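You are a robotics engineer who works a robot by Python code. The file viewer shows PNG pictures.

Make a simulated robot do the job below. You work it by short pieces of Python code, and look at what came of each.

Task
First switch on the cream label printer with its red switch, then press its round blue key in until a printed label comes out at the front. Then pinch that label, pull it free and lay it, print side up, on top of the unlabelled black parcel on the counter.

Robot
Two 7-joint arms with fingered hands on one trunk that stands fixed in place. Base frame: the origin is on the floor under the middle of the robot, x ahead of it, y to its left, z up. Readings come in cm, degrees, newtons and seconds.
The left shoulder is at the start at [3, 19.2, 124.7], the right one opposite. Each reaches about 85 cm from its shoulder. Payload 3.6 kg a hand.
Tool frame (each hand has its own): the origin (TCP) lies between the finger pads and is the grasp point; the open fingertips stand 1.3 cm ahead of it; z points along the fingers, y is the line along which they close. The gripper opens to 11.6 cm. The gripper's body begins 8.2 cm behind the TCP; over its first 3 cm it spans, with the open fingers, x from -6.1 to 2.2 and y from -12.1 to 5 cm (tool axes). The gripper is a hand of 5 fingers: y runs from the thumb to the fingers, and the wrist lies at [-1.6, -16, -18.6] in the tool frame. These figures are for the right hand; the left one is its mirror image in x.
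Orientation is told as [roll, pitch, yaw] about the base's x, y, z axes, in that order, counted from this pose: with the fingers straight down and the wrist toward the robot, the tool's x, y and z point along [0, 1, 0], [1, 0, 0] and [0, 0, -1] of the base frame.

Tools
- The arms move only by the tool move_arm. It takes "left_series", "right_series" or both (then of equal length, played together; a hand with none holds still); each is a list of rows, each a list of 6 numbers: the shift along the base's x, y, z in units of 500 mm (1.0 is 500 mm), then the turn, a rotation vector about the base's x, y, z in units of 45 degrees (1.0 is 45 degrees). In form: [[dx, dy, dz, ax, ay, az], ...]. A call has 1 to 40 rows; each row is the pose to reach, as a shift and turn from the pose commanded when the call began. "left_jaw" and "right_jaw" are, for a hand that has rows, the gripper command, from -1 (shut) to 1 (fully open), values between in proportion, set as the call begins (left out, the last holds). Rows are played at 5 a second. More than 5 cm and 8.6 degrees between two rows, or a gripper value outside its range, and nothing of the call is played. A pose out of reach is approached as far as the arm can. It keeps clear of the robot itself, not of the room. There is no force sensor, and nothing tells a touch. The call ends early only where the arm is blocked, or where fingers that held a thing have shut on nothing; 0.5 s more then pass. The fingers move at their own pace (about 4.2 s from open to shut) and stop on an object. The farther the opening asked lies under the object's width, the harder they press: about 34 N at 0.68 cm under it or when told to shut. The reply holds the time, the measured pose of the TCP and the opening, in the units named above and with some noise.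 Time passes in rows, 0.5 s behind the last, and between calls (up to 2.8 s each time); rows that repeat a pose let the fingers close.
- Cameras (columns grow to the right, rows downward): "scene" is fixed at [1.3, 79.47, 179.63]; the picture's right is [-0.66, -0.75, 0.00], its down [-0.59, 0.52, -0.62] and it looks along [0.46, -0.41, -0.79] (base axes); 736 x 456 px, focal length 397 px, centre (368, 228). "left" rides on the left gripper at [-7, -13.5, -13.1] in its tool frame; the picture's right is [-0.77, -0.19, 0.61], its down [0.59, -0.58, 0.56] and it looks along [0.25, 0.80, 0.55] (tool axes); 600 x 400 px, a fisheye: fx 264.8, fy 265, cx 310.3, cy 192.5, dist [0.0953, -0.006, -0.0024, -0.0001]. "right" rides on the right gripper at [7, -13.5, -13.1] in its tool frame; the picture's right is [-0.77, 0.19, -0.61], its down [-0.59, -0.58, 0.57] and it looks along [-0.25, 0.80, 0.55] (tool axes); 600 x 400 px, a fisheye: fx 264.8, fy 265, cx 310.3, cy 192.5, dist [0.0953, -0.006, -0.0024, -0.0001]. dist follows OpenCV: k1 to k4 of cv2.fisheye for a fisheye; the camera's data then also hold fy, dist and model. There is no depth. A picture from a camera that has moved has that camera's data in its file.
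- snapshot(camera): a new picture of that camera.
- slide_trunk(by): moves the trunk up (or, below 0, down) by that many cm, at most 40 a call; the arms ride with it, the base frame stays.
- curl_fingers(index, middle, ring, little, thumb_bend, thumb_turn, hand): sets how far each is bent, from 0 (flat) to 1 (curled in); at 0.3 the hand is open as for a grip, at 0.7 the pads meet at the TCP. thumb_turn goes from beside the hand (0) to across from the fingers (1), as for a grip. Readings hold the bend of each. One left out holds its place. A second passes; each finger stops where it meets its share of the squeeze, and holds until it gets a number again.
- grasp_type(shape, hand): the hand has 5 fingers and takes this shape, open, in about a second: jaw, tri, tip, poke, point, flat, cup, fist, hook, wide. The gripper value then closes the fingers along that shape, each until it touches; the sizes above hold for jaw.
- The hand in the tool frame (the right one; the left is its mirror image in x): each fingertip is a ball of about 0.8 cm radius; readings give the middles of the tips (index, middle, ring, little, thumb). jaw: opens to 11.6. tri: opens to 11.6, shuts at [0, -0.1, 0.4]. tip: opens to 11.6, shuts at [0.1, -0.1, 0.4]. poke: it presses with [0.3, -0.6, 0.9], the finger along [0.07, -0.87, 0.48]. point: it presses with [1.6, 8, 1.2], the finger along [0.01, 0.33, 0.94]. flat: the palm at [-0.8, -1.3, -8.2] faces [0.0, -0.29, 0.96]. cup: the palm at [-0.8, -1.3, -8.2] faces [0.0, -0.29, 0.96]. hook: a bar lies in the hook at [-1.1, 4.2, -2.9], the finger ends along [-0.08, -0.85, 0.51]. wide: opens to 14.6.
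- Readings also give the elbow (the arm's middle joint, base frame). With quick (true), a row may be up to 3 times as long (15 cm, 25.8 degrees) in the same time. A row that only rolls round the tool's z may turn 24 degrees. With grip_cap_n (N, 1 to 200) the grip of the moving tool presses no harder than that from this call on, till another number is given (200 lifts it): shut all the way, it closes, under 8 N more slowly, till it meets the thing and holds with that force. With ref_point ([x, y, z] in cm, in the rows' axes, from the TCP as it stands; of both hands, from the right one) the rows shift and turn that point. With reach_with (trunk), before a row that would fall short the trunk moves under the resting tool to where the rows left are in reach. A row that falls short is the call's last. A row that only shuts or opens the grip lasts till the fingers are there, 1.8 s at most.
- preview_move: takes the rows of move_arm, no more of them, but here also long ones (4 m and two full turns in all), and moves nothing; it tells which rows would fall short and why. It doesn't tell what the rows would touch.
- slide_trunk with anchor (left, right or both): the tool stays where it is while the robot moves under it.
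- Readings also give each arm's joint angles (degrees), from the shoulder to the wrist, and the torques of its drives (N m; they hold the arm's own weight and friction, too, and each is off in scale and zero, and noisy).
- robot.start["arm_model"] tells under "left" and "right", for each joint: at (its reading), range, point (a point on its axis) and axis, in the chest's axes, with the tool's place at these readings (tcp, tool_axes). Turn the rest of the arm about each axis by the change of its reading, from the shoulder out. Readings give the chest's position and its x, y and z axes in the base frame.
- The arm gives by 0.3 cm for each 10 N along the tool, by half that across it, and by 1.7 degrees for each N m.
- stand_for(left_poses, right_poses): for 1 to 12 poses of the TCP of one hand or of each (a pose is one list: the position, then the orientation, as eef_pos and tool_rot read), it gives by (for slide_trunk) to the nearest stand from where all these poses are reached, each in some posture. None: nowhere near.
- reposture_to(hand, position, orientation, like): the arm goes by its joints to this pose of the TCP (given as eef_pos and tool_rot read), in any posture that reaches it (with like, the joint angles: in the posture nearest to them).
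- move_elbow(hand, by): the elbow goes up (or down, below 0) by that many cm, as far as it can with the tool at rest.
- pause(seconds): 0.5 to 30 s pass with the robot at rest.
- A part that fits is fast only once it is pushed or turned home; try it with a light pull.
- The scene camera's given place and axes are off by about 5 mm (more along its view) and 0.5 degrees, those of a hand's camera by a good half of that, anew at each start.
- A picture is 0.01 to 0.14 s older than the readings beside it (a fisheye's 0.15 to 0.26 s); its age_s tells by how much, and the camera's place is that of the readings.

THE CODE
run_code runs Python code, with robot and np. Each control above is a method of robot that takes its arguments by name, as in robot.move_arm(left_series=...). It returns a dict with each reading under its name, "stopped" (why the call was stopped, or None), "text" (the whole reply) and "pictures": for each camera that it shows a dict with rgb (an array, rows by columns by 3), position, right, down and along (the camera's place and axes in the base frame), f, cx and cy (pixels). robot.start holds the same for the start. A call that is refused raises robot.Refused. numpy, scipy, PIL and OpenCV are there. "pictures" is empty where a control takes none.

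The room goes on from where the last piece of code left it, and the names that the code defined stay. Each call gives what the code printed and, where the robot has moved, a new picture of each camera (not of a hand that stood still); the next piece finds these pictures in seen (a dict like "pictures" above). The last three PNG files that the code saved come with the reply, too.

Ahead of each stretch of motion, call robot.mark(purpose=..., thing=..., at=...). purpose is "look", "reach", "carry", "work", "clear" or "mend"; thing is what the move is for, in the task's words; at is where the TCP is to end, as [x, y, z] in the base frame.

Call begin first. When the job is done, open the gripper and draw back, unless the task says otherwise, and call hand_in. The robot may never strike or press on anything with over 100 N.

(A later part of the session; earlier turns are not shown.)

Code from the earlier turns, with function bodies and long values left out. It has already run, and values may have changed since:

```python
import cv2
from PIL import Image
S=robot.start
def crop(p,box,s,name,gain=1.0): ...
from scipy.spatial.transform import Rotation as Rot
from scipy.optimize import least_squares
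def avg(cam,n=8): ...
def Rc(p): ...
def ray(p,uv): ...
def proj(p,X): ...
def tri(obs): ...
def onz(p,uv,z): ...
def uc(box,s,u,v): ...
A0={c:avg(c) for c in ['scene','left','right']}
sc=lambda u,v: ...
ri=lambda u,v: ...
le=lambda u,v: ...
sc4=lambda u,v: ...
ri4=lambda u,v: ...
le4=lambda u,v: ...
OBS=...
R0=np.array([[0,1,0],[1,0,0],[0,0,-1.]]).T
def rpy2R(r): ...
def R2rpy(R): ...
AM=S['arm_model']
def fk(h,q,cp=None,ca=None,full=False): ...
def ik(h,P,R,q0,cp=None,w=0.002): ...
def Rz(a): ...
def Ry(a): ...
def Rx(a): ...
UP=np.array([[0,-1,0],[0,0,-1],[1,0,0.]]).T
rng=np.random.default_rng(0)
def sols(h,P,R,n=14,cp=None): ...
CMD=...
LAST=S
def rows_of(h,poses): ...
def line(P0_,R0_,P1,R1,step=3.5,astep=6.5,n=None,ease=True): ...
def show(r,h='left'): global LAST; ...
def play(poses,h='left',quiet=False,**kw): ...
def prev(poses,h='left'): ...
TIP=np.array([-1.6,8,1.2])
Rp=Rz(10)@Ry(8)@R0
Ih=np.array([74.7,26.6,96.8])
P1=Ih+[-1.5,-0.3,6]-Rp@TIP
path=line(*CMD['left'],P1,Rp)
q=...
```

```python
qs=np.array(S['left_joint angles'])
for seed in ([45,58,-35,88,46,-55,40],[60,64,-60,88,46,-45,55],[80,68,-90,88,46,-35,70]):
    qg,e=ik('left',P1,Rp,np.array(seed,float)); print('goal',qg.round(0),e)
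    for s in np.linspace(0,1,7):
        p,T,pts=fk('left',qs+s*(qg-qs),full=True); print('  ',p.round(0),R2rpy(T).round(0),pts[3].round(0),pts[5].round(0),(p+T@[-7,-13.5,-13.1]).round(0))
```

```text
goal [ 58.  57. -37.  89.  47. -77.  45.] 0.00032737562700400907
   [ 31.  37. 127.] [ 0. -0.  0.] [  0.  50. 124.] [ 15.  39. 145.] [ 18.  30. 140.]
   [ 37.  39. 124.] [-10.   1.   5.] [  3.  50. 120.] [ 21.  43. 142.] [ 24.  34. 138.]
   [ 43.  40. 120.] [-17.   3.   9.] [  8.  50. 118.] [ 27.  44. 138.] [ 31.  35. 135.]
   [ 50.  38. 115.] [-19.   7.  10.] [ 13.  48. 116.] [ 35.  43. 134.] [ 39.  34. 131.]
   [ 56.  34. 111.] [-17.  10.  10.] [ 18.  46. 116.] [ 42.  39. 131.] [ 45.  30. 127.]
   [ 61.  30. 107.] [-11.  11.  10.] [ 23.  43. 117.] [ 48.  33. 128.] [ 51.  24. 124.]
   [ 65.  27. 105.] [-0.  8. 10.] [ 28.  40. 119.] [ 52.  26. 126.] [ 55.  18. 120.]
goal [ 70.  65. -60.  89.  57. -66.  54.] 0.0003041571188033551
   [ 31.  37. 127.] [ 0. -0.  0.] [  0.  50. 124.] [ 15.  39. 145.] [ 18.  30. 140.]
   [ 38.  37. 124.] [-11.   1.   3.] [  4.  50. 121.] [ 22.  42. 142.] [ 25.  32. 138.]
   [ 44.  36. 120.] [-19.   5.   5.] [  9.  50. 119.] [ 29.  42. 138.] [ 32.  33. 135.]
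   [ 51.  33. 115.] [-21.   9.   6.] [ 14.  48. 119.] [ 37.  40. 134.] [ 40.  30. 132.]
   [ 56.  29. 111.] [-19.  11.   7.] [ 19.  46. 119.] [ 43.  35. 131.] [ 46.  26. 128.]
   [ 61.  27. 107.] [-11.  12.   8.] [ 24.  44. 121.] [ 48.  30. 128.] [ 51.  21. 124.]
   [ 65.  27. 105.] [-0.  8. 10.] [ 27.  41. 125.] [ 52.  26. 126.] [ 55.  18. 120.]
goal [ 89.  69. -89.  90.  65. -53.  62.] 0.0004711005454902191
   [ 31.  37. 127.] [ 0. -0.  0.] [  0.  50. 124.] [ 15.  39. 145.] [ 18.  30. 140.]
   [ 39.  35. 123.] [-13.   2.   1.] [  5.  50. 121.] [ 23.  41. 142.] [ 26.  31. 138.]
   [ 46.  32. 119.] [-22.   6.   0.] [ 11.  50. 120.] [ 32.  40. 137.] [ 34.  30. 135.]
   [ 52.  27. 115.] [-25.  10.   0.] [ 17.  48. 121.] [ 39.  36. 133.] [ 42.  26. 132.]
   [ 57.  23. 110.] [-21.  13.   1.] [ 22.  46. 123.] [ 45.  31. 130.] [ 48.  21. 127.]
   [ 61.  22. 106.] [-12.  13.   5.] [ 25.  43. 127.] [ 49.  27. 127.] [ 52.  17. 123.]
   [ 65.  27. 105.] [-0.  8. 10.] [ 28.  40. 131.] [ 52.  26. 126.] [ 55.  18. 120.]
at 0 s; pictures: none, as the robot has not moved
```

```python
robot.mark(purpose='reach',thing='red switch of the label printer',at=(Ih-Rp@TIP).tolist())
r=robot.grasp_type(shape='point',hand='left'); show(r)
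r=robot.reposture_to(hand='left',position=P1.tolist(),orientation=R2rpy(Rp).tolist(),like=[58,57,-37,89,47,-77,45])
CMD['left']=[P1.copy(),Rp.copy()]; show(r); print(r['text'])
```

```text
stopped None t 1.6
  eef_pos [31.46, 37.28, 126.77]
  tool_rot [-0.1, 0.2, 0.1]
  gripper_width 0.03
  bend [0.2, 0.96, 0.98, 0.96, 0.98, 0.86]
  fingertips [[-1.59, 8.27, 0.07], [1.07, -2.7, -4.71], [2.54, -3.11, -5.63], [3.76, -3.25, -5.91], [-1.86, 3.05, -3.81]]
  joint angles [-18.9, 82.0, 77.9, 129.2, 97.2, -95.9, 29.5]
  joint torques [1.79, 7.13, 4.71, -2.27, -1.05, 1.3, -0.1]
  elbow [0.07, 50.19, 123.58]
  cmd [ 31.48  37.27 126.72] [0. 0. 0.] chest [1.66, 0.02, 124.6]
stopped None t 5.0
  eef_pos [65.33, 26.59, 104.98]
  tool_rot [-0.1, 8.0, 10.1]
  gripper_width 0.03
  bend [0.23, 1.0, 1.0, 1.0, 1.0, 0.87]
  fingertips [[-1.62, 7.77, 0.54], [1.01, -2.71, -5.4], [2.63, -3.11, -6.0], [3.81, -3.15, -6.66], [-1.88, 3.05, -3.74]]
  joint angles [57.5, 56.1, -35.5, 88.8, 46.4, -78.0, 44.7]
  joint torques [10.82, 5.41, 7.13, 3.06, -1.28, 0.98, -0.13]
  elbow [27.89, 39.92, 118.2]
  cmd [ 65.28  26.53 105.1 ] [ 0.  8. 10.] chest [1.69, 0.02, 124.55]
clock: 5.0
left_eef_pos: [65.33, 26.59, 104.98]
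left_tool_rot: [-0.1, 8.0, 10.1]
left_gripper_width: 0.03
left_shape: point
left_bend: [0.23, 1.0, 1.0, 1.0, 1.0, 0.87]
left_fingertips: [[-1.62, 7.77, 0.54], [1.01, -2.71, -5.4], [2.63, -3.11, -6.0], [3.81, -3.15, -6.66], [-1.88, 3.05, -3.74]]
left_joint angles: [57.5, 56.1, -35.5, 88.8, 46.4, -78.0, 44.7]
left_joint torques: [10.82, 5.41, 7.13, 3.06, -1.28, 0.98, -0.13]
left_elbow: [27.89, 39.92, 118.2]
right_eef_pos: [55.35, 7.26, 120.91]
right_tool_rot: [0.0, 0.0, 0.1]
right_gripper_width: 11.59
right_shape: jaw
right_bend: [0.3, 0.3, 0.3, 0.3, 0.3, 0.98]
right_fingertips: [[0.88, 6.58, 0.51], [-0.93, 6.61, 0.49], [-2.79, 6.57, 0.01], [-4.37, 6.66, -2.05], [0.04, -6.71, 0.44]]
right_joint angles: [103.6, 34.9, -66.0, 99.3, -121.9, 93.7, -96.8]
right_joint torques: [15.48, 6.09, 6.79, -1.29, -1.47, -0.27, 0.15]
right_elbow: [35.86, -22.67, 134.96]
trunk travel left (down, up): [-43.9, 32.4]
chest position: [1.69, 0.02, 124.55]
chest axes: [[0.9984, 0.0001, -0.0572], [-0.0001, 1.0, -0.0003], [0.0572, 0.0003, 0.9984]]
at 5 s; pictures: scene, left
```

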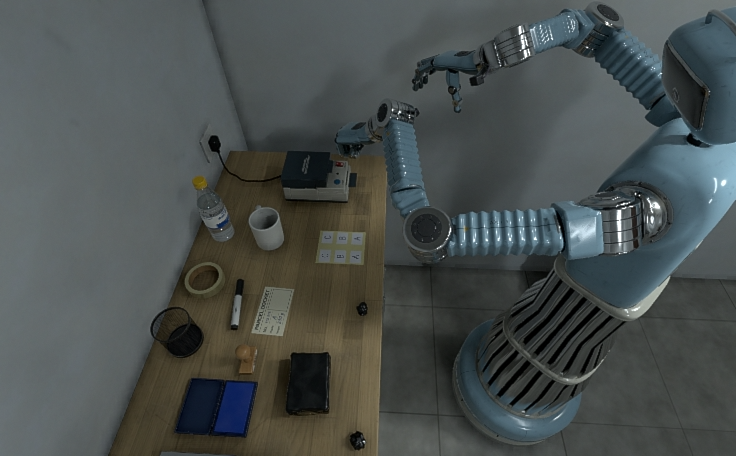

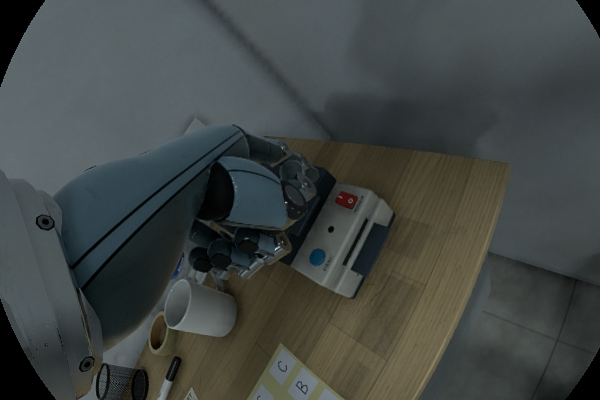

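```python
def avg(cam,n=8):
    ps=[robot.snapshot(camera=cam)['pictures'][cam] for i in range(n)]
    p=dict(ps[-1]); p['rgb']=np.mean([q['rgb'].astype(np.float32) for q in ps],0)
    for k in ['position','right','down','along']: p[k]=np.mean([q[k] for q in ps],0)
    p['sd']=np.std([q['position'] for q in ps],0)
    return p
A1={c:avg(c) for c in ['scene','left','right']}
print(A1['left']['position'],A1['left']['sd'],A1['right']['position'],A0['right']['position'])
def tips(r,h='left'):
    return np.array(r[h+'_eef_pos'])+np.array(r[h+'_fingertips'])@rpy2R(r[h+'_tool_rot']).T
T=tips(LAST);print(T)
for c in A1: print(c,proj(A1[c],T[0]))
crop(A1['left'],(270,150,410,310),7,'a.png',2)
crop(A1['right'],(0,0,600,400),2,'b.png',2)
crop(A1['scene'],(270,110,400,220),8,'c.png',1.6)
```

```text
[ 55.23  17.72 119.95] [0. 0. 0.] [ 41.96  14.28 134.02] [ 41.94  14.29 133.98]
[[ 73.12  26.33 103.37]
 [ 63.25  27.25 110.7 ]
 [ 62.66  28.8  111.35]
 [ 62.5   29.97 112.01]
 [ 69.14  25.37 108.26]]
scene [340.18 148.68]
left [312.67 178.94]
right [170.26 142.98]
at 5 s; pictures: a.png, b.png, c.png
```

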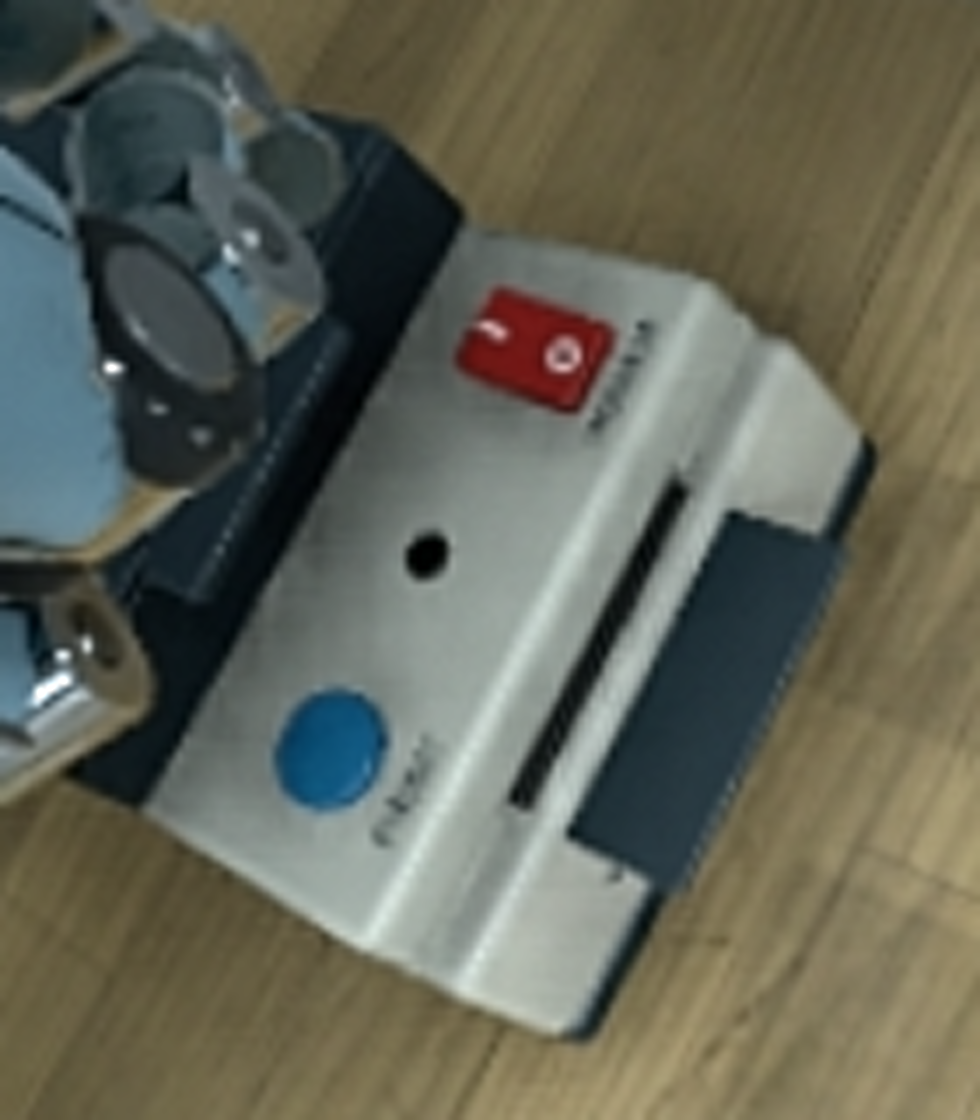

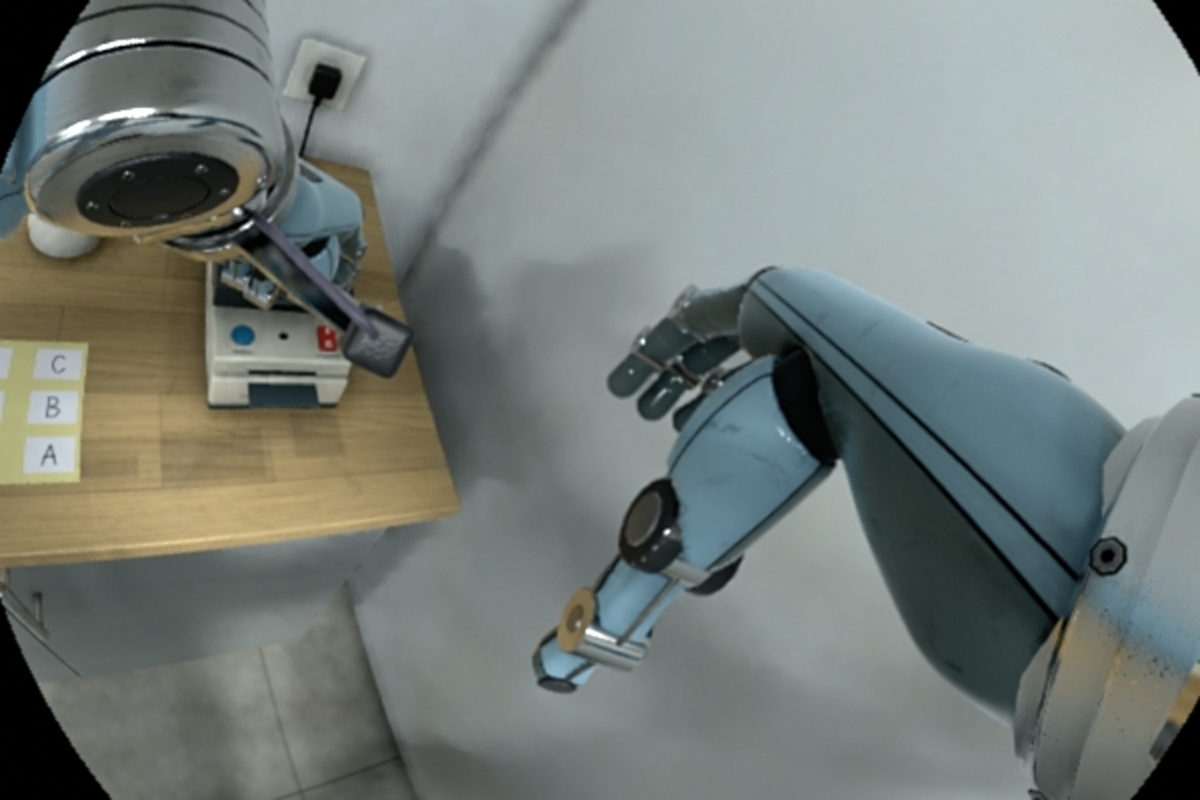

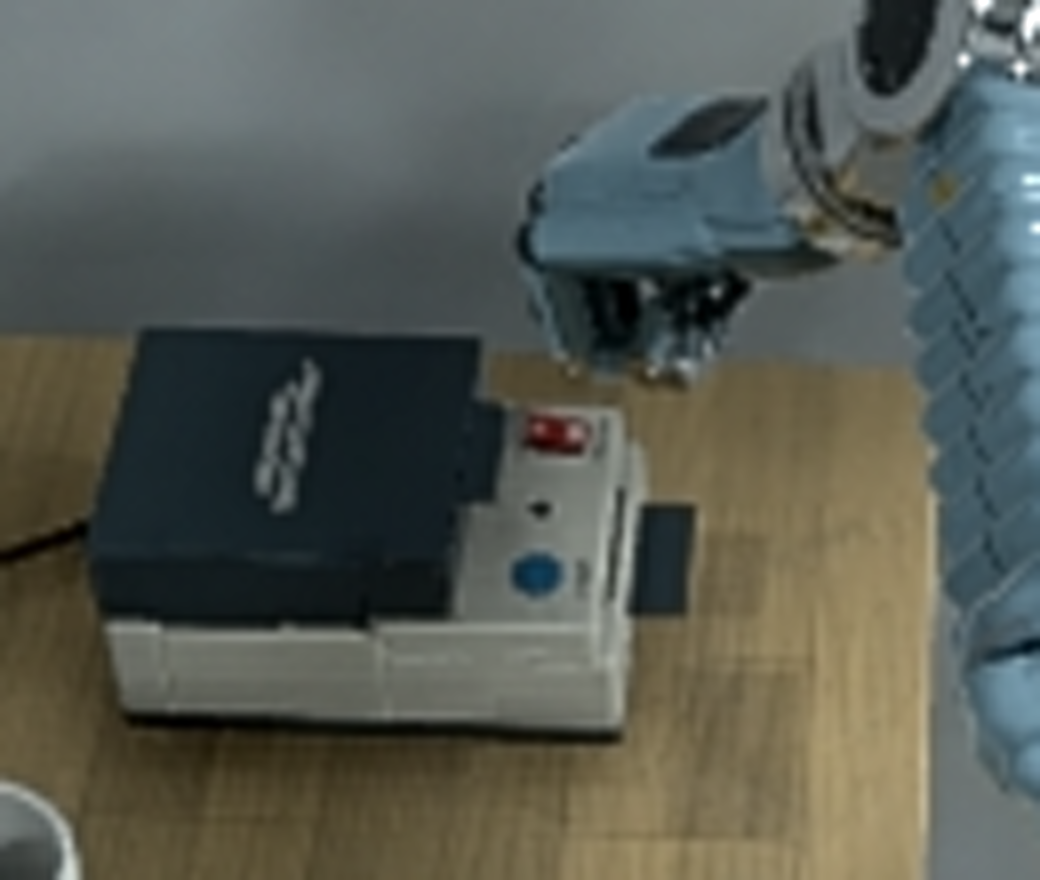

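```python
def over(p,box,s,name,gain=2,balls=(),pts=(),lines=()):
    im=np.clip(p['rgb'][box[1]:box[3],box[0]:box[2]].astype(np.float32)*gain,0,255).astype(np.uint8)
    im=cv2.resize(im,None,fx=s,fy=s,interpolation=cv2.INTER_CUBIC)
    g=lambda X:(proj(p,X)-np.array(box[:2])+.5)*s-.5
    for X in balls:
        d=X-p['position'];d/=np.linalg.norm(d);a=np.cross(d,[0,0,1]);a/=np.linalg.norm(a);b=np.cross(d,a)
        t=np.linspace(0,6.283,40)[:,None];cv2.polylines(im,[g(X+.8*(np.cos(t)*a+np.sin(t)*b)).round().astype(np.int32)],True,(255,255,0),1)
    for X in pts: cv2.drawMarker(im,tuple(int(v) for v in g(np.array(X,float)).round()),(0,255,0),cv2.MARKER_CROSS,12,1)
    for L in lines: cv2.polylines(im,[g(np.array(L,float)).round().astype(np.int32)],False,(255,0,255),1)
    Image.fromarray(im).save(name)
R1=LAST
over(A0['left'],(250,140,370,350),5,'a.png',balls=tips(S))
over(A0['right'],(250,140,370,350),5,'b.png',balls=tips(S,'right'))
over(A1['left'],(270,140,350,220),10,'c.png',balls=tips(R1))
```

```text
at 5 s; pictures: a.png, b.png, c.png
```

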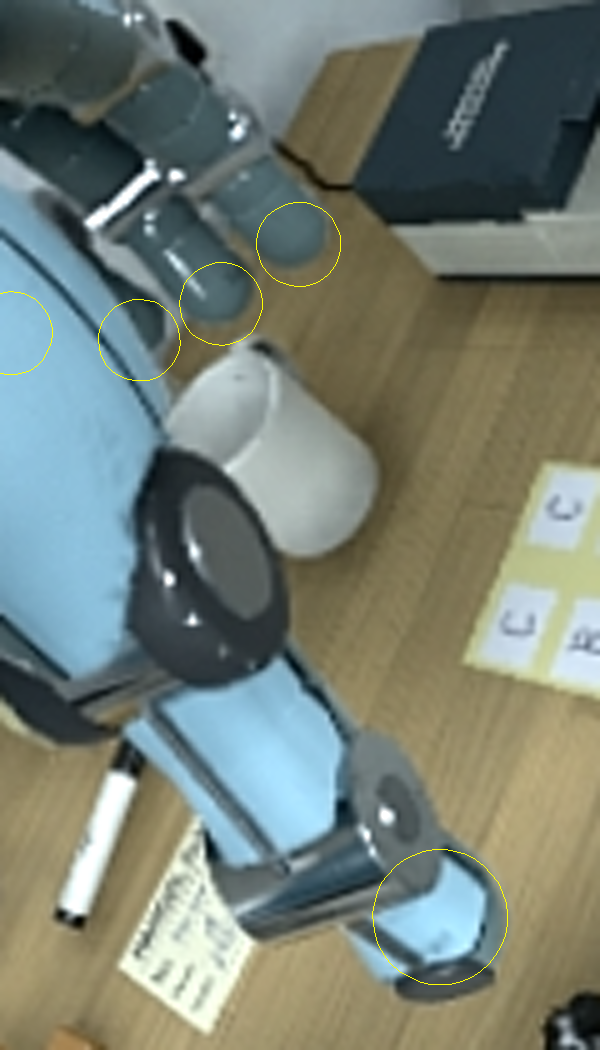

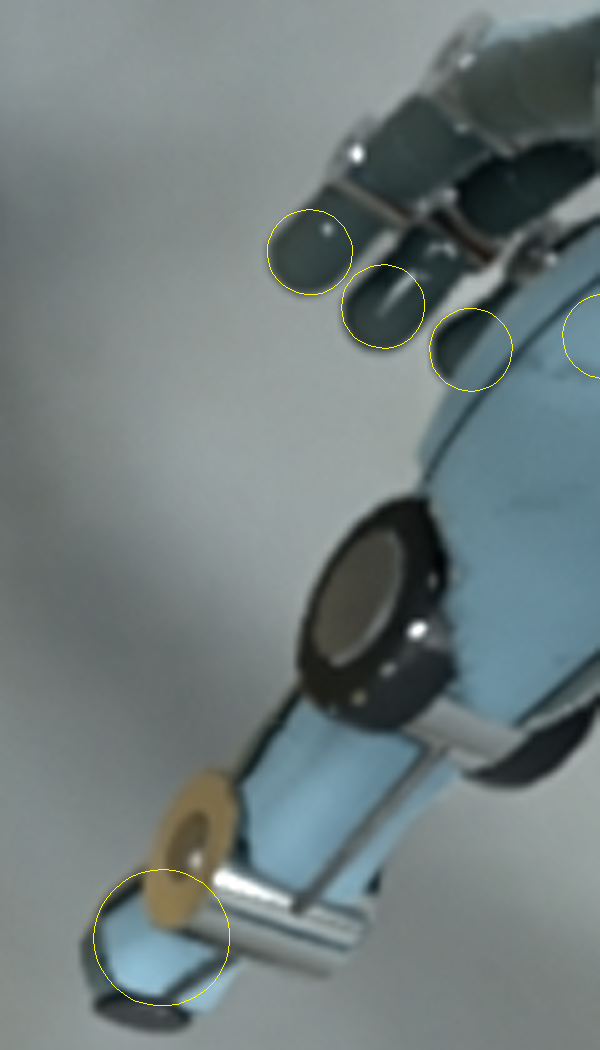

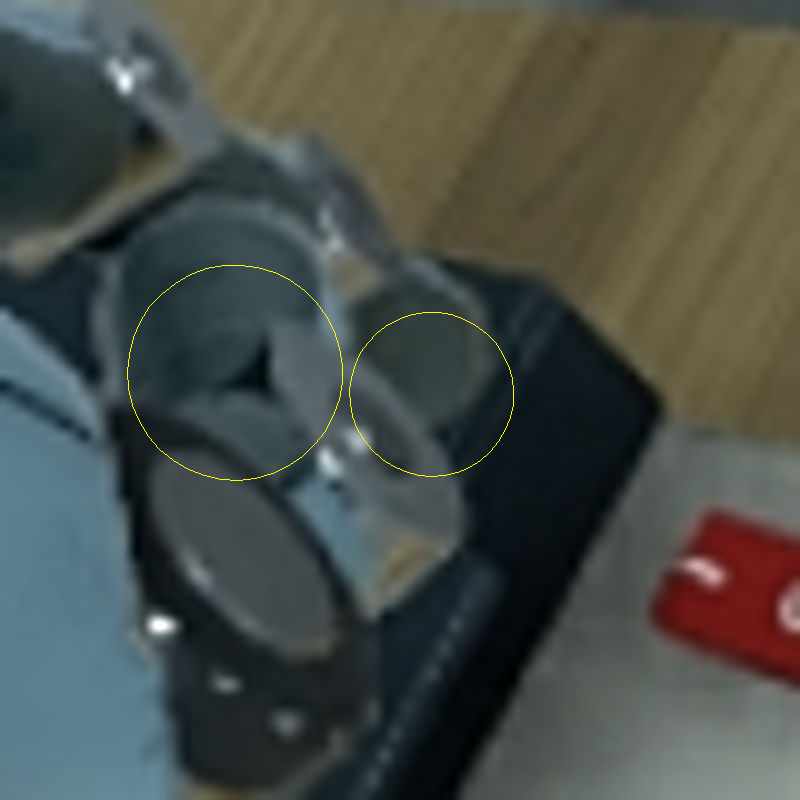

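```python
for A in (A0,A1):
    for c in A: A[c]['cam']=c
l1=lambda u,v:(A1['left'],uc((270,150),7,u,v))
for n,o in dict(blue=l1(331,748),led=l1(427,555),O=l1(563,355),I=l1(490,328),shelfL=l1(681,892),shelfR=l1(848,548),slotL=l1(519,804),slotR=l1(680,483),baseFL=l1(592,1040)).items(): OBS[n].append(o)
ri9=lambda u,v:(A0['right'],uc((100,90),9,u,v))
OBS['shelfBL']=[l1(567,833),ri9(219,914),le(735,460)]
OBS['shelfBR']=[l1(730,511),ri9(523,921),le(779,315)]
OBS['deckBL']=[l1(143,806),ri9(66,568),le(503,495),sc(531,452)]
OBS['deckBR']=[l1(467,215),ri9(657,609),le(615,213)]
OBS['sh1'].append((A1['left'],(280.5,344)))
t0=tips(S);t0r=tips(S,'right');t1=tips(R1)
KN=[(A0['left'],uc((250,140),5,286,227),t0[0]),(A0['left'],uc((250,140),5,210,286),t0[1]),(A0['left'],uc((250,140),5,428,903),t0[4]),
    (A0['right'],uc((250,140),5,309,253),t0r[0]),(A0['right'],uc((250,140),5,383,309),t0r[1]),(A1['left'],uc((270,140),10,410,355),t1[0])]
CAMS=['scene','left','right'];CAL={c:np.zeros(6) for c in CAMS}
def cor(p,e=None):
    e=CAL[p['cam']] if e is None else e
    q=dict(p);R=Rc(p);U,_,V=np.linalg.svd(R);R=U@V;q['position']=p['position']+R@e[:3];R=R@Rot.from_rotvec(np.radians(e[3:])).as_matrix()
    q['right'],q['down'],q['along']=R.T;return q
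FLAT=['sh1','sh2','sh3','sh4','dock1','dock2']
def bundle(verbose=True):
    global PT
    names=list(OBS);x0=np.r_[np.zeros(18),90,np.concatenate([tri(OBS[n])[0] for n in names])]
    def f(x):
        E={c:x[6*i:6*i+6] for i,c in enumerate(CAMS)};cache={}
        def cc(p):
            if id(p) not in cache: cache[id(p)]=cor(p,E[p['cam']])
            return cache[id(p)]
        res=[E['scene']/[.4,.4,.8,.4,.4,.4],E['left']/.25,E['right']/.25]
        for i,n in enumerate(names):
            X=x[19+3*i:22+3*i]
            for p,uv in OBS[n]: res.append((proj(cc(p),X)-uv)/.45)
            if n in FLAT: res.append([(X[2]-x[18])/.05])
        for p,uv,X in KN: res.append((proj(cc(p),X)-uv)/.9)
        return np.concatenate(res)
    s=least_squares(f,x0,loss='soft_l1')
    for i,c in enumerate(CAMS): CAL[c]=s.x[6*i:6*i+6]
    PT={n:s.x[19+3*i:22+3*i] for i,n in enumerate(names)}
    print(CAL,'z',s.x[18],'rms',np.sqrt(np.mean(s.fun**2)))
    if verbose:
        for n in names: print(n,PT[n],np.concatenate([proj(cor(p),PT[n])-uv for p,uv in OBS[n]]).round(1))
bundle()
```

```text
{'scene': array([ 0.2 ,  0.06, -0.4 , -0.1 ,  0.02,  0.65]), 'left': array([ 0.12,  0.36,  0.31,  0.04,  0.2 , -0.04]), 'right': array([ 0.04,  0.01,  0.15,  0.15, -0.04,  0.05])} z 89.50693504195978 rms 0.5063694862293093
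blue [68.83 31.17 96.36] [-0.   0.1  0.2 -0.  -0.1 -0.1 -0.   0.1]
led [71.43 28.82 96.27] [ 0.  -0.   0.1 -0.1 -0.1  0.   0.1  0.1]
O [73.48 25.48 96.66] [ 0.   0.   0.  -0.2  0.1  0.1  0.1  0. ]
I [74.47 26.45 96.92] [ 0.1 -0.3  0.1 -0.4 -0.4  0.2  0.3  0.2]
shelfL [65.4  27.   93.89] [-0.1  0.3 -0.  -0.4  1.3 -0.2  0.   0.1]
shelfR [69.65 22.83 93.75] [-0.1  0.1  0.1  0.4 -0.5 -0.3 -0.   0.1]
lidBL [78.24 43.9  99.22] [-0.1 -0.5 -0.1  0.2 -0.1  0.1]
lidBR [86.75 35.65 99.28] [ 0.1 -0.   0.1 -0.2  0.2  0.3]
lidFR [77.38 26.63 99.46] [ 0.1  0.1  0.   0.2 -0.6 -0.1]
baseFL [65.05 30.74 89.92] [-0.   0.2  0.2  0.1  0.4 -0.1 -0.3  0. ]
sh1 [62.31 43.19 89.5 ] [ 0.6 -0.  -1.  -0.   0.3  0.  -0.1 -0.8]
sh2 [53.22 33.92 89.51] [-0.1 -0.   0.   0.1  0.   0.1]
sh3 [45.35 41.74 89.5 ] [ 0.  -0.2 -0.1  0.1]
sh4 [54.59 51.04 89.51] [-0.  -0.1  0.   0.1]
cBR [110.97  44.65  89.17] [-0.1 -0.1 -0.2 -0.   0.3 -0.1]
dock1 [49.03 74.64 89.51] [-0.1 -0.1  0.1  0.2]
dock2 [43.39 69.49 89.51] [-0.1 -0.1  0.1  0.2]
ball [35.5  51.06 90.4 ] [ 0.2  0.2 -0.1 -0.2]
pad [48.48 90.23 90.24] [ 0.1  0.2 -0.1 -0.4]
pad2 [38.04 79.77 89.89] [ 0.1  0.1 -0.1 -0.2]
knob [43.26 78.65 95.83] [-0. -0.  0.  0.]
pen [52.69 76.96 90.28] [-0.1 -0.2  0.1  0.3]
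slotL [67.52 29.   94.58] [ 0.2  0.   0.   0.1 -0.1  0.1]
slotR [71.66 24.87 94.53] [-0.1 -0.1 -0.3 -0.1  0.2 -0. ]
shelfBL [67.01 28.55 93.98] [ 0.1  0.   0.   0.1 -0.5 -0.1]
shelfBR [71.14 24.4  93.94] [-0.  -0.1 -0.2 -0.1  0.2  0. ]
deckBL [69.21 34.86 96.51] [ 0.1  0.1  0.1 -0.3  0.1 -0.2  0.1  0.4]
deckBR [77.45 26.48 96.57] [-0.2 -0.2 -0.2  0.5  0.1  0.1]
at 5 s; pictures: none, as the robot has not moved
```

```python
TC=np.array([-1.62,7.77,0.54])
def tp(x): return np.array(x,float)-Rp@TC
def viatip(L): return [(tp(x),Rp) for x in L]
cur=CMD['left'][0]+Rp@TC;print(cur)
g=np.array([74.45,26.43,97.3])
robot.mark(purpose='work',thing='red switch of the label printer',at=tp(g).tolist())
L=[]
for s,z in [(.15,103.1),(.45,102.2),(.75,101),(.93,99.8),(1,98.9),(1,98.3),(1,97.9),(1,97.6),(1,97.4),(1,97.3)]:
    L.append(np.r_[cur[:2]+s*(g[:2]-cur[:2]),z])
r=play(viatip(L)); print(tips(r)[0])
def grab(cs=('scene','left','right'),n=6):
    A={c:avg(c,n) for c in cs}
    for c in A:A[c]['cam']=c
    return A
A2=grab()
over(cor(A2['left']),(240,130,380,290),7,'a.png',balls=tips(r)[:1],pts=[PT[k] for k in ['I','O','led','blue','shelfL','shelfR']])
crop(A2['right'],(80,100,220,230),7,'b.png',2)
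crop(A2['scene'],(270,110,400,220),8,'c.png',1.6)
```

```text
[ 73.07  26.26 103.49]
stopped None t 7.5
  eef_pos [66.63, 26.78, 98.98]
  tool_rot [-0.1, 7.9, 10.0]
  gripper_width 0.03
  bend [0.23, 1.0, 1.0, 1.0, 1.0, 0.87]
  fingertips [[-1.64, 7.79, 0.43], [1.01, -2.71, -5.4], [2.63, -3.11, -6.0], [3.81, -3.15, -6.66], [-1.88, 3.05, -3.74]]
  joint angles [53.6, 52.1, -37.5, 83.3, 41.6, -70.6, 44.3]
  joint torques [10.41, 5.36, 6.29, 4.31, -0.81, 0.76, -0.06]
  elbow [27.81, 38.73, 115.47]
  cmd [66.67 26.7  98.92] [ 0.  8. 10.] chest [1.68, 0.01, 124.55]
[74.46 26.49 97.49]
at 7 s; pictures: scene, left, a.png, b.png, c.png
```

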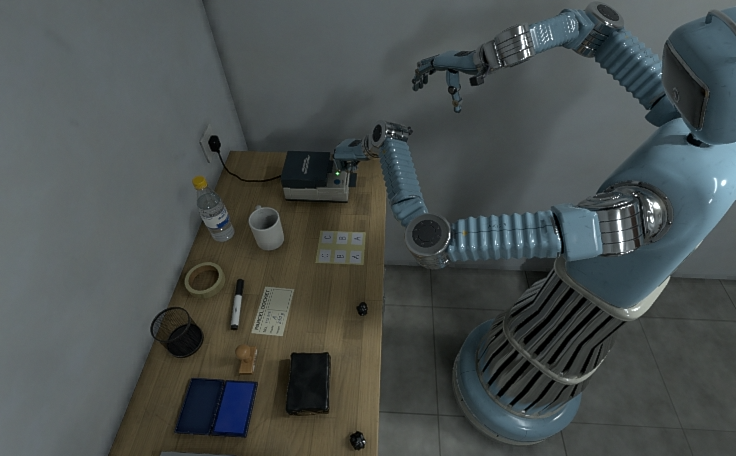

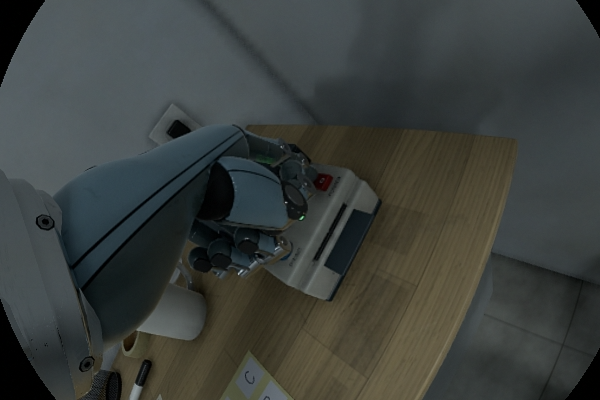

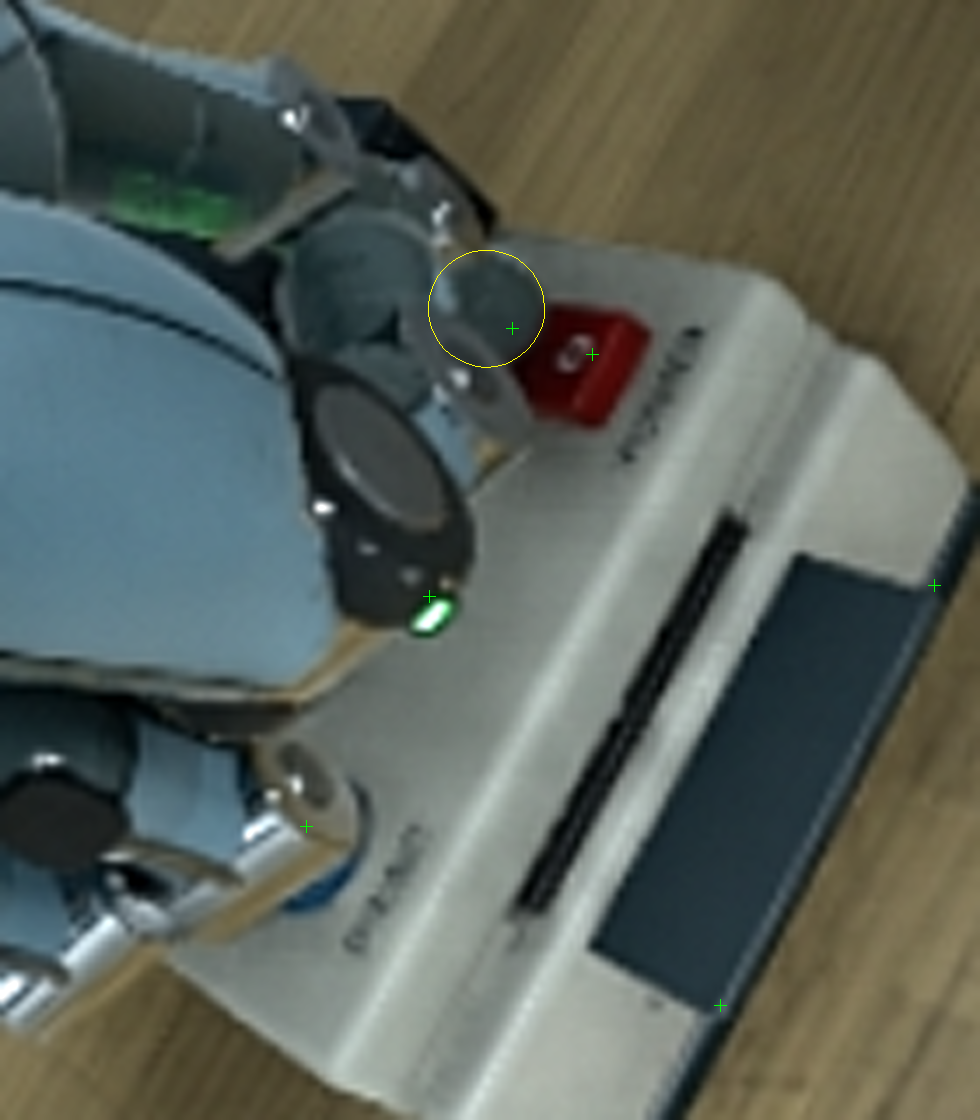

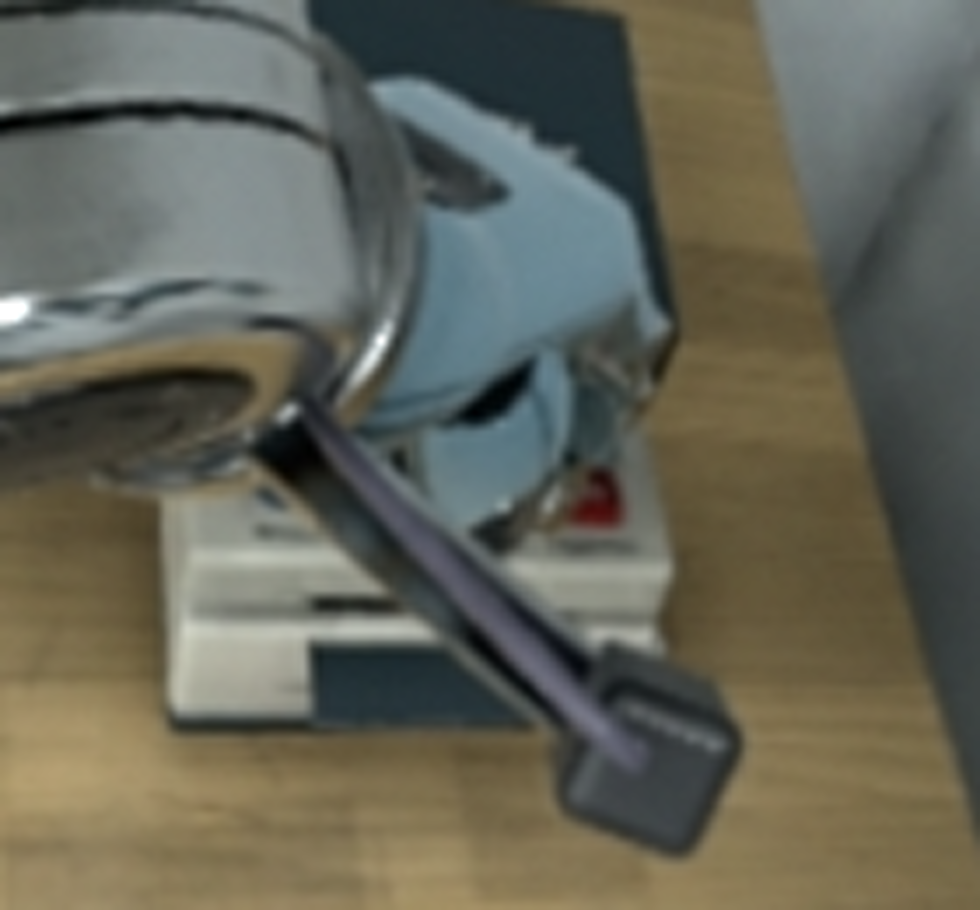

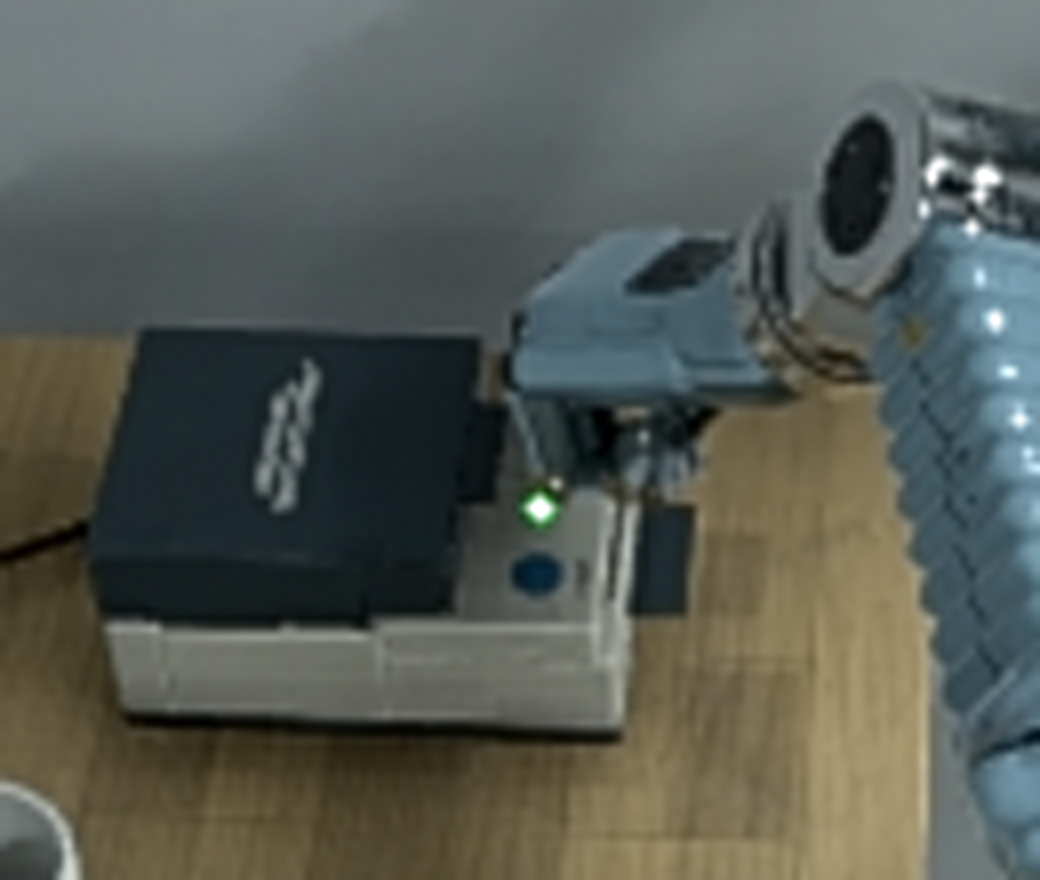

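```python
U=np.array([1,1,0])/2**.5;V=np.array([-1,1,0])/2**.5;Z=np.array([0,0,1.])
cur=CMD['left'][0]+Rp@TC
g=np.array([68.82,31.12,96.72])
robot.mark(purpose='work',thing='round blue key of the label printer',at=tp(g).tolist())
L=[]
for s,z in [(0,98.0),(.06,99),(.25,99.7),(.5,99.9),(.75,99.6),(.94,98.8),(1,97.9),(1,97.35),(1,97.05),(1,96.85),(1,96.72)]:
    L.append(np.r_[cur[:2]+s*(g[:2]-cur[:2]),z]-U*0.7*np.sin(np.pi*s))
r=play(viatip(L)); print(tips(r)[0])
A3=grab()
over(cor(A3['left']),(260,100,420,260),6,'a.png',balls=tips(r)[:1],pts=[PT[k] for k in ['I','O','led','blue','shelfL','shelfR']])
crop(A3['right'],(80,100,220,230),7,'b.png',2)
crop(A3['scene'],(270,110,400,220),8,'c.png',1.6)
```

```text
stopped None t 9.9
  eef_pos [61.15, 31.4, 98.52]
  tool_rot [-0.2, 7.8, 10.0]
  gripper_width 0.03
  bend [0.23, 1.0, 1.0, 1.0, 1.0, 0.87]
  fingertips [[-1.62, 7.73, 0.41], [1.01, -2.71, -5.4], [2.63, -3.11, -6.0], [3.81, -3.15, -6.66], [-1.88, 3.05, -3.74]]
  joint angles [43.1, 63.0, -33.1, 96.1, 45.2, -68.7, 46.0]
  joint torques [8.15, 5.76, 6.66, 2.86, -0.93, 0.57, -0.08]
  elbow [22.14, 44.05, 115.94]
  cmd [61.04 31.39 98.34] [ 0.  8. 10.] chest [1.64, 0.0, 124.6]
[68.92 31.12 97.07]
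at 10 s; pictures: scene, left, a.png, b.png, c.png
```

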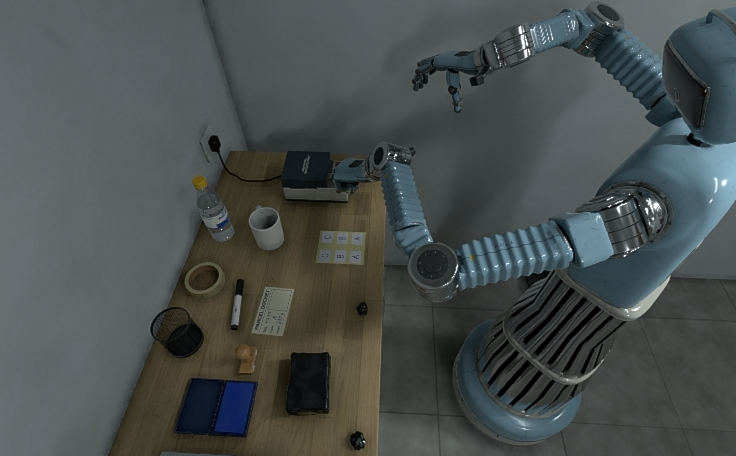

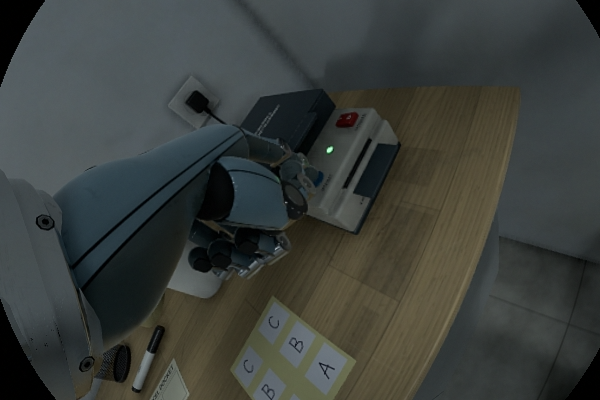

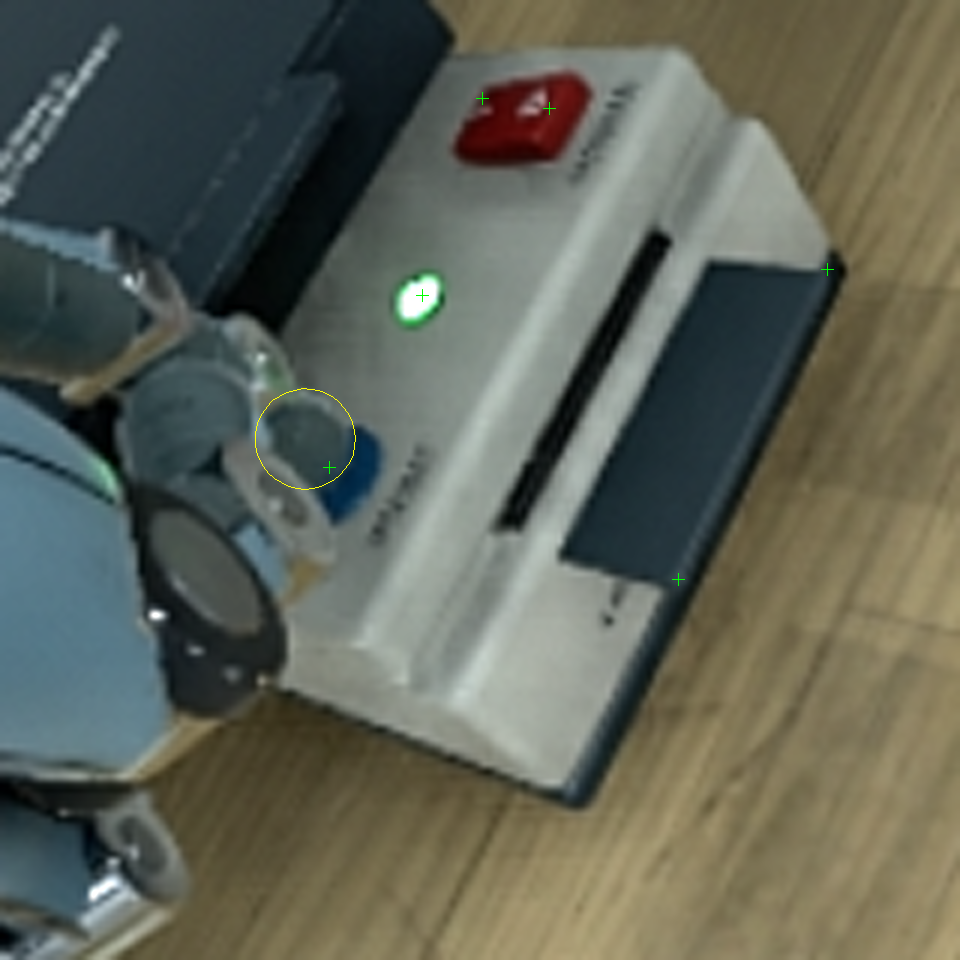

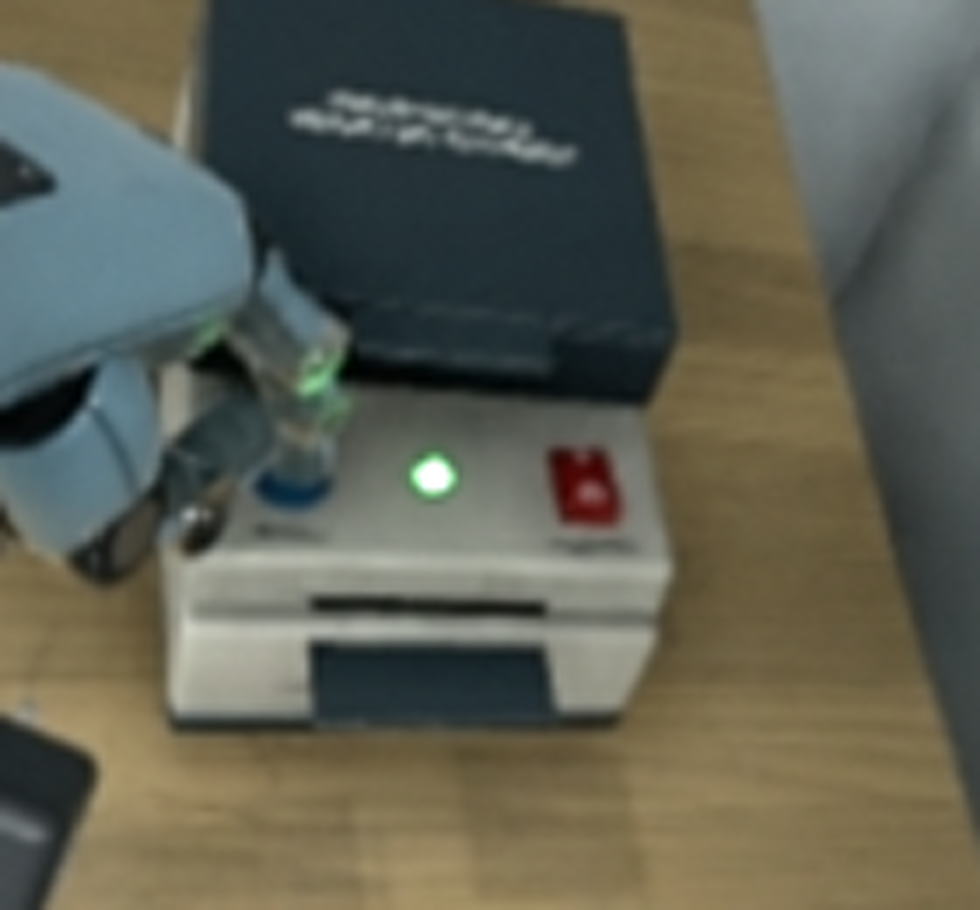

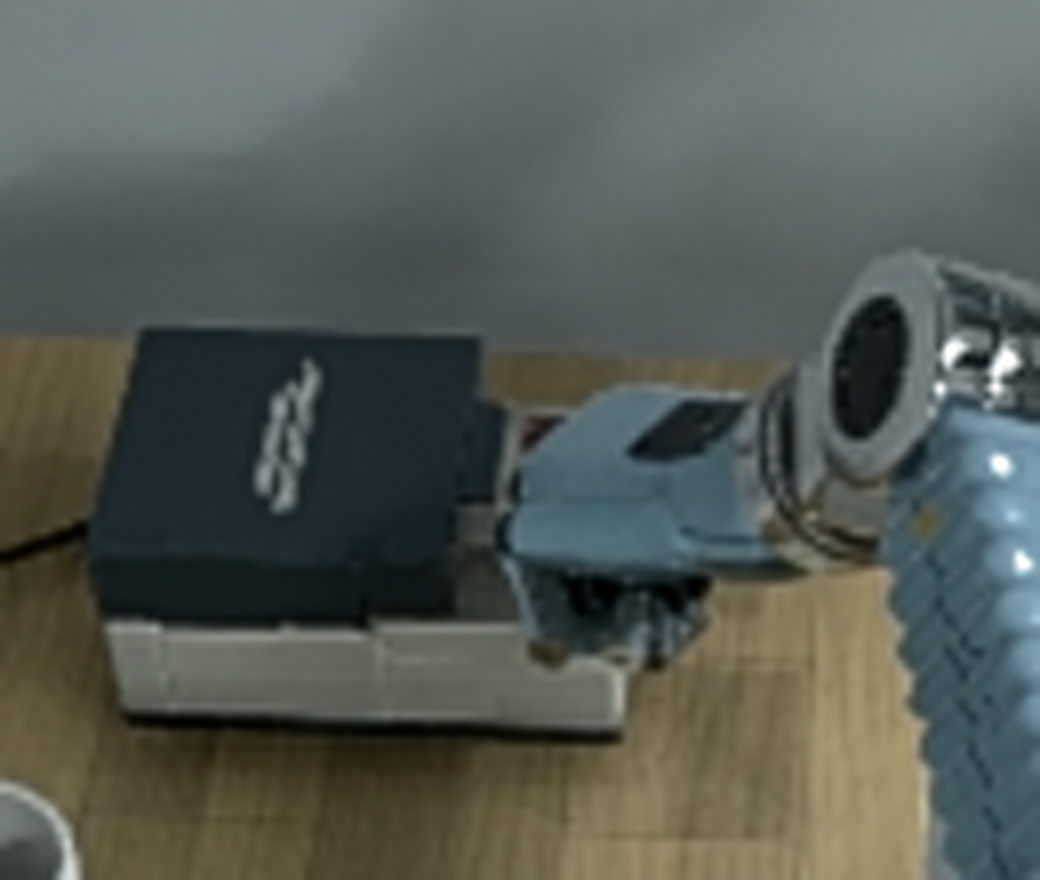

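```python
g2=g-Z*0.42
robot.mark(purpose='work',thing='round blue key of the label printer',at=tp(g2).tolist())
r=play(viatip([g-Z*.15,g-Z*.3,g2])); print(tips(r)[0])
A4=grab()
over(cor(A4['left']),(260,100,460,260),5,'a.png',balls=tips(r)[:1],pts=[PT[k] for k in ['I','O','led','blue','shelfL','shelfR']])
crop(A4['right'],(80,100,220,250),7,'b.png',2)
```

```text
stopped None t 10.6
  eef_pos [61.07, 31.44, 98.24]
  tool_rot [-0.3, 7.2, 9.9]
  gripper_width 0.03
  bend [0.23, 1.0, 1.0, 1.0, 1.0, 0.87]
  fingertips [[-1.58, 7.74, 0.35], [1.01, -2.71, -5.4], [2.63, -3.11, -6.0], [3.81, -3.15, -6.66], [-1.88, 3.05, -3.74]]
  joint angles [42.5, 63.0, -33.0, 96.3, 44.5, -68.0, 46.4]
  joint torques [6.92, 5.26, 5.29, 2.44, -0.41, 0.29, -0.1]
  elbow [21.76, 43.77, 115.99]
  cmd [61.04 31.39 97.92] [ 0.  8. 10.] chest [1.61, 0.01, 124.6]
[68.86 31.19 96.93]
at 11 s; pictures: scene, a.png, b.png
```

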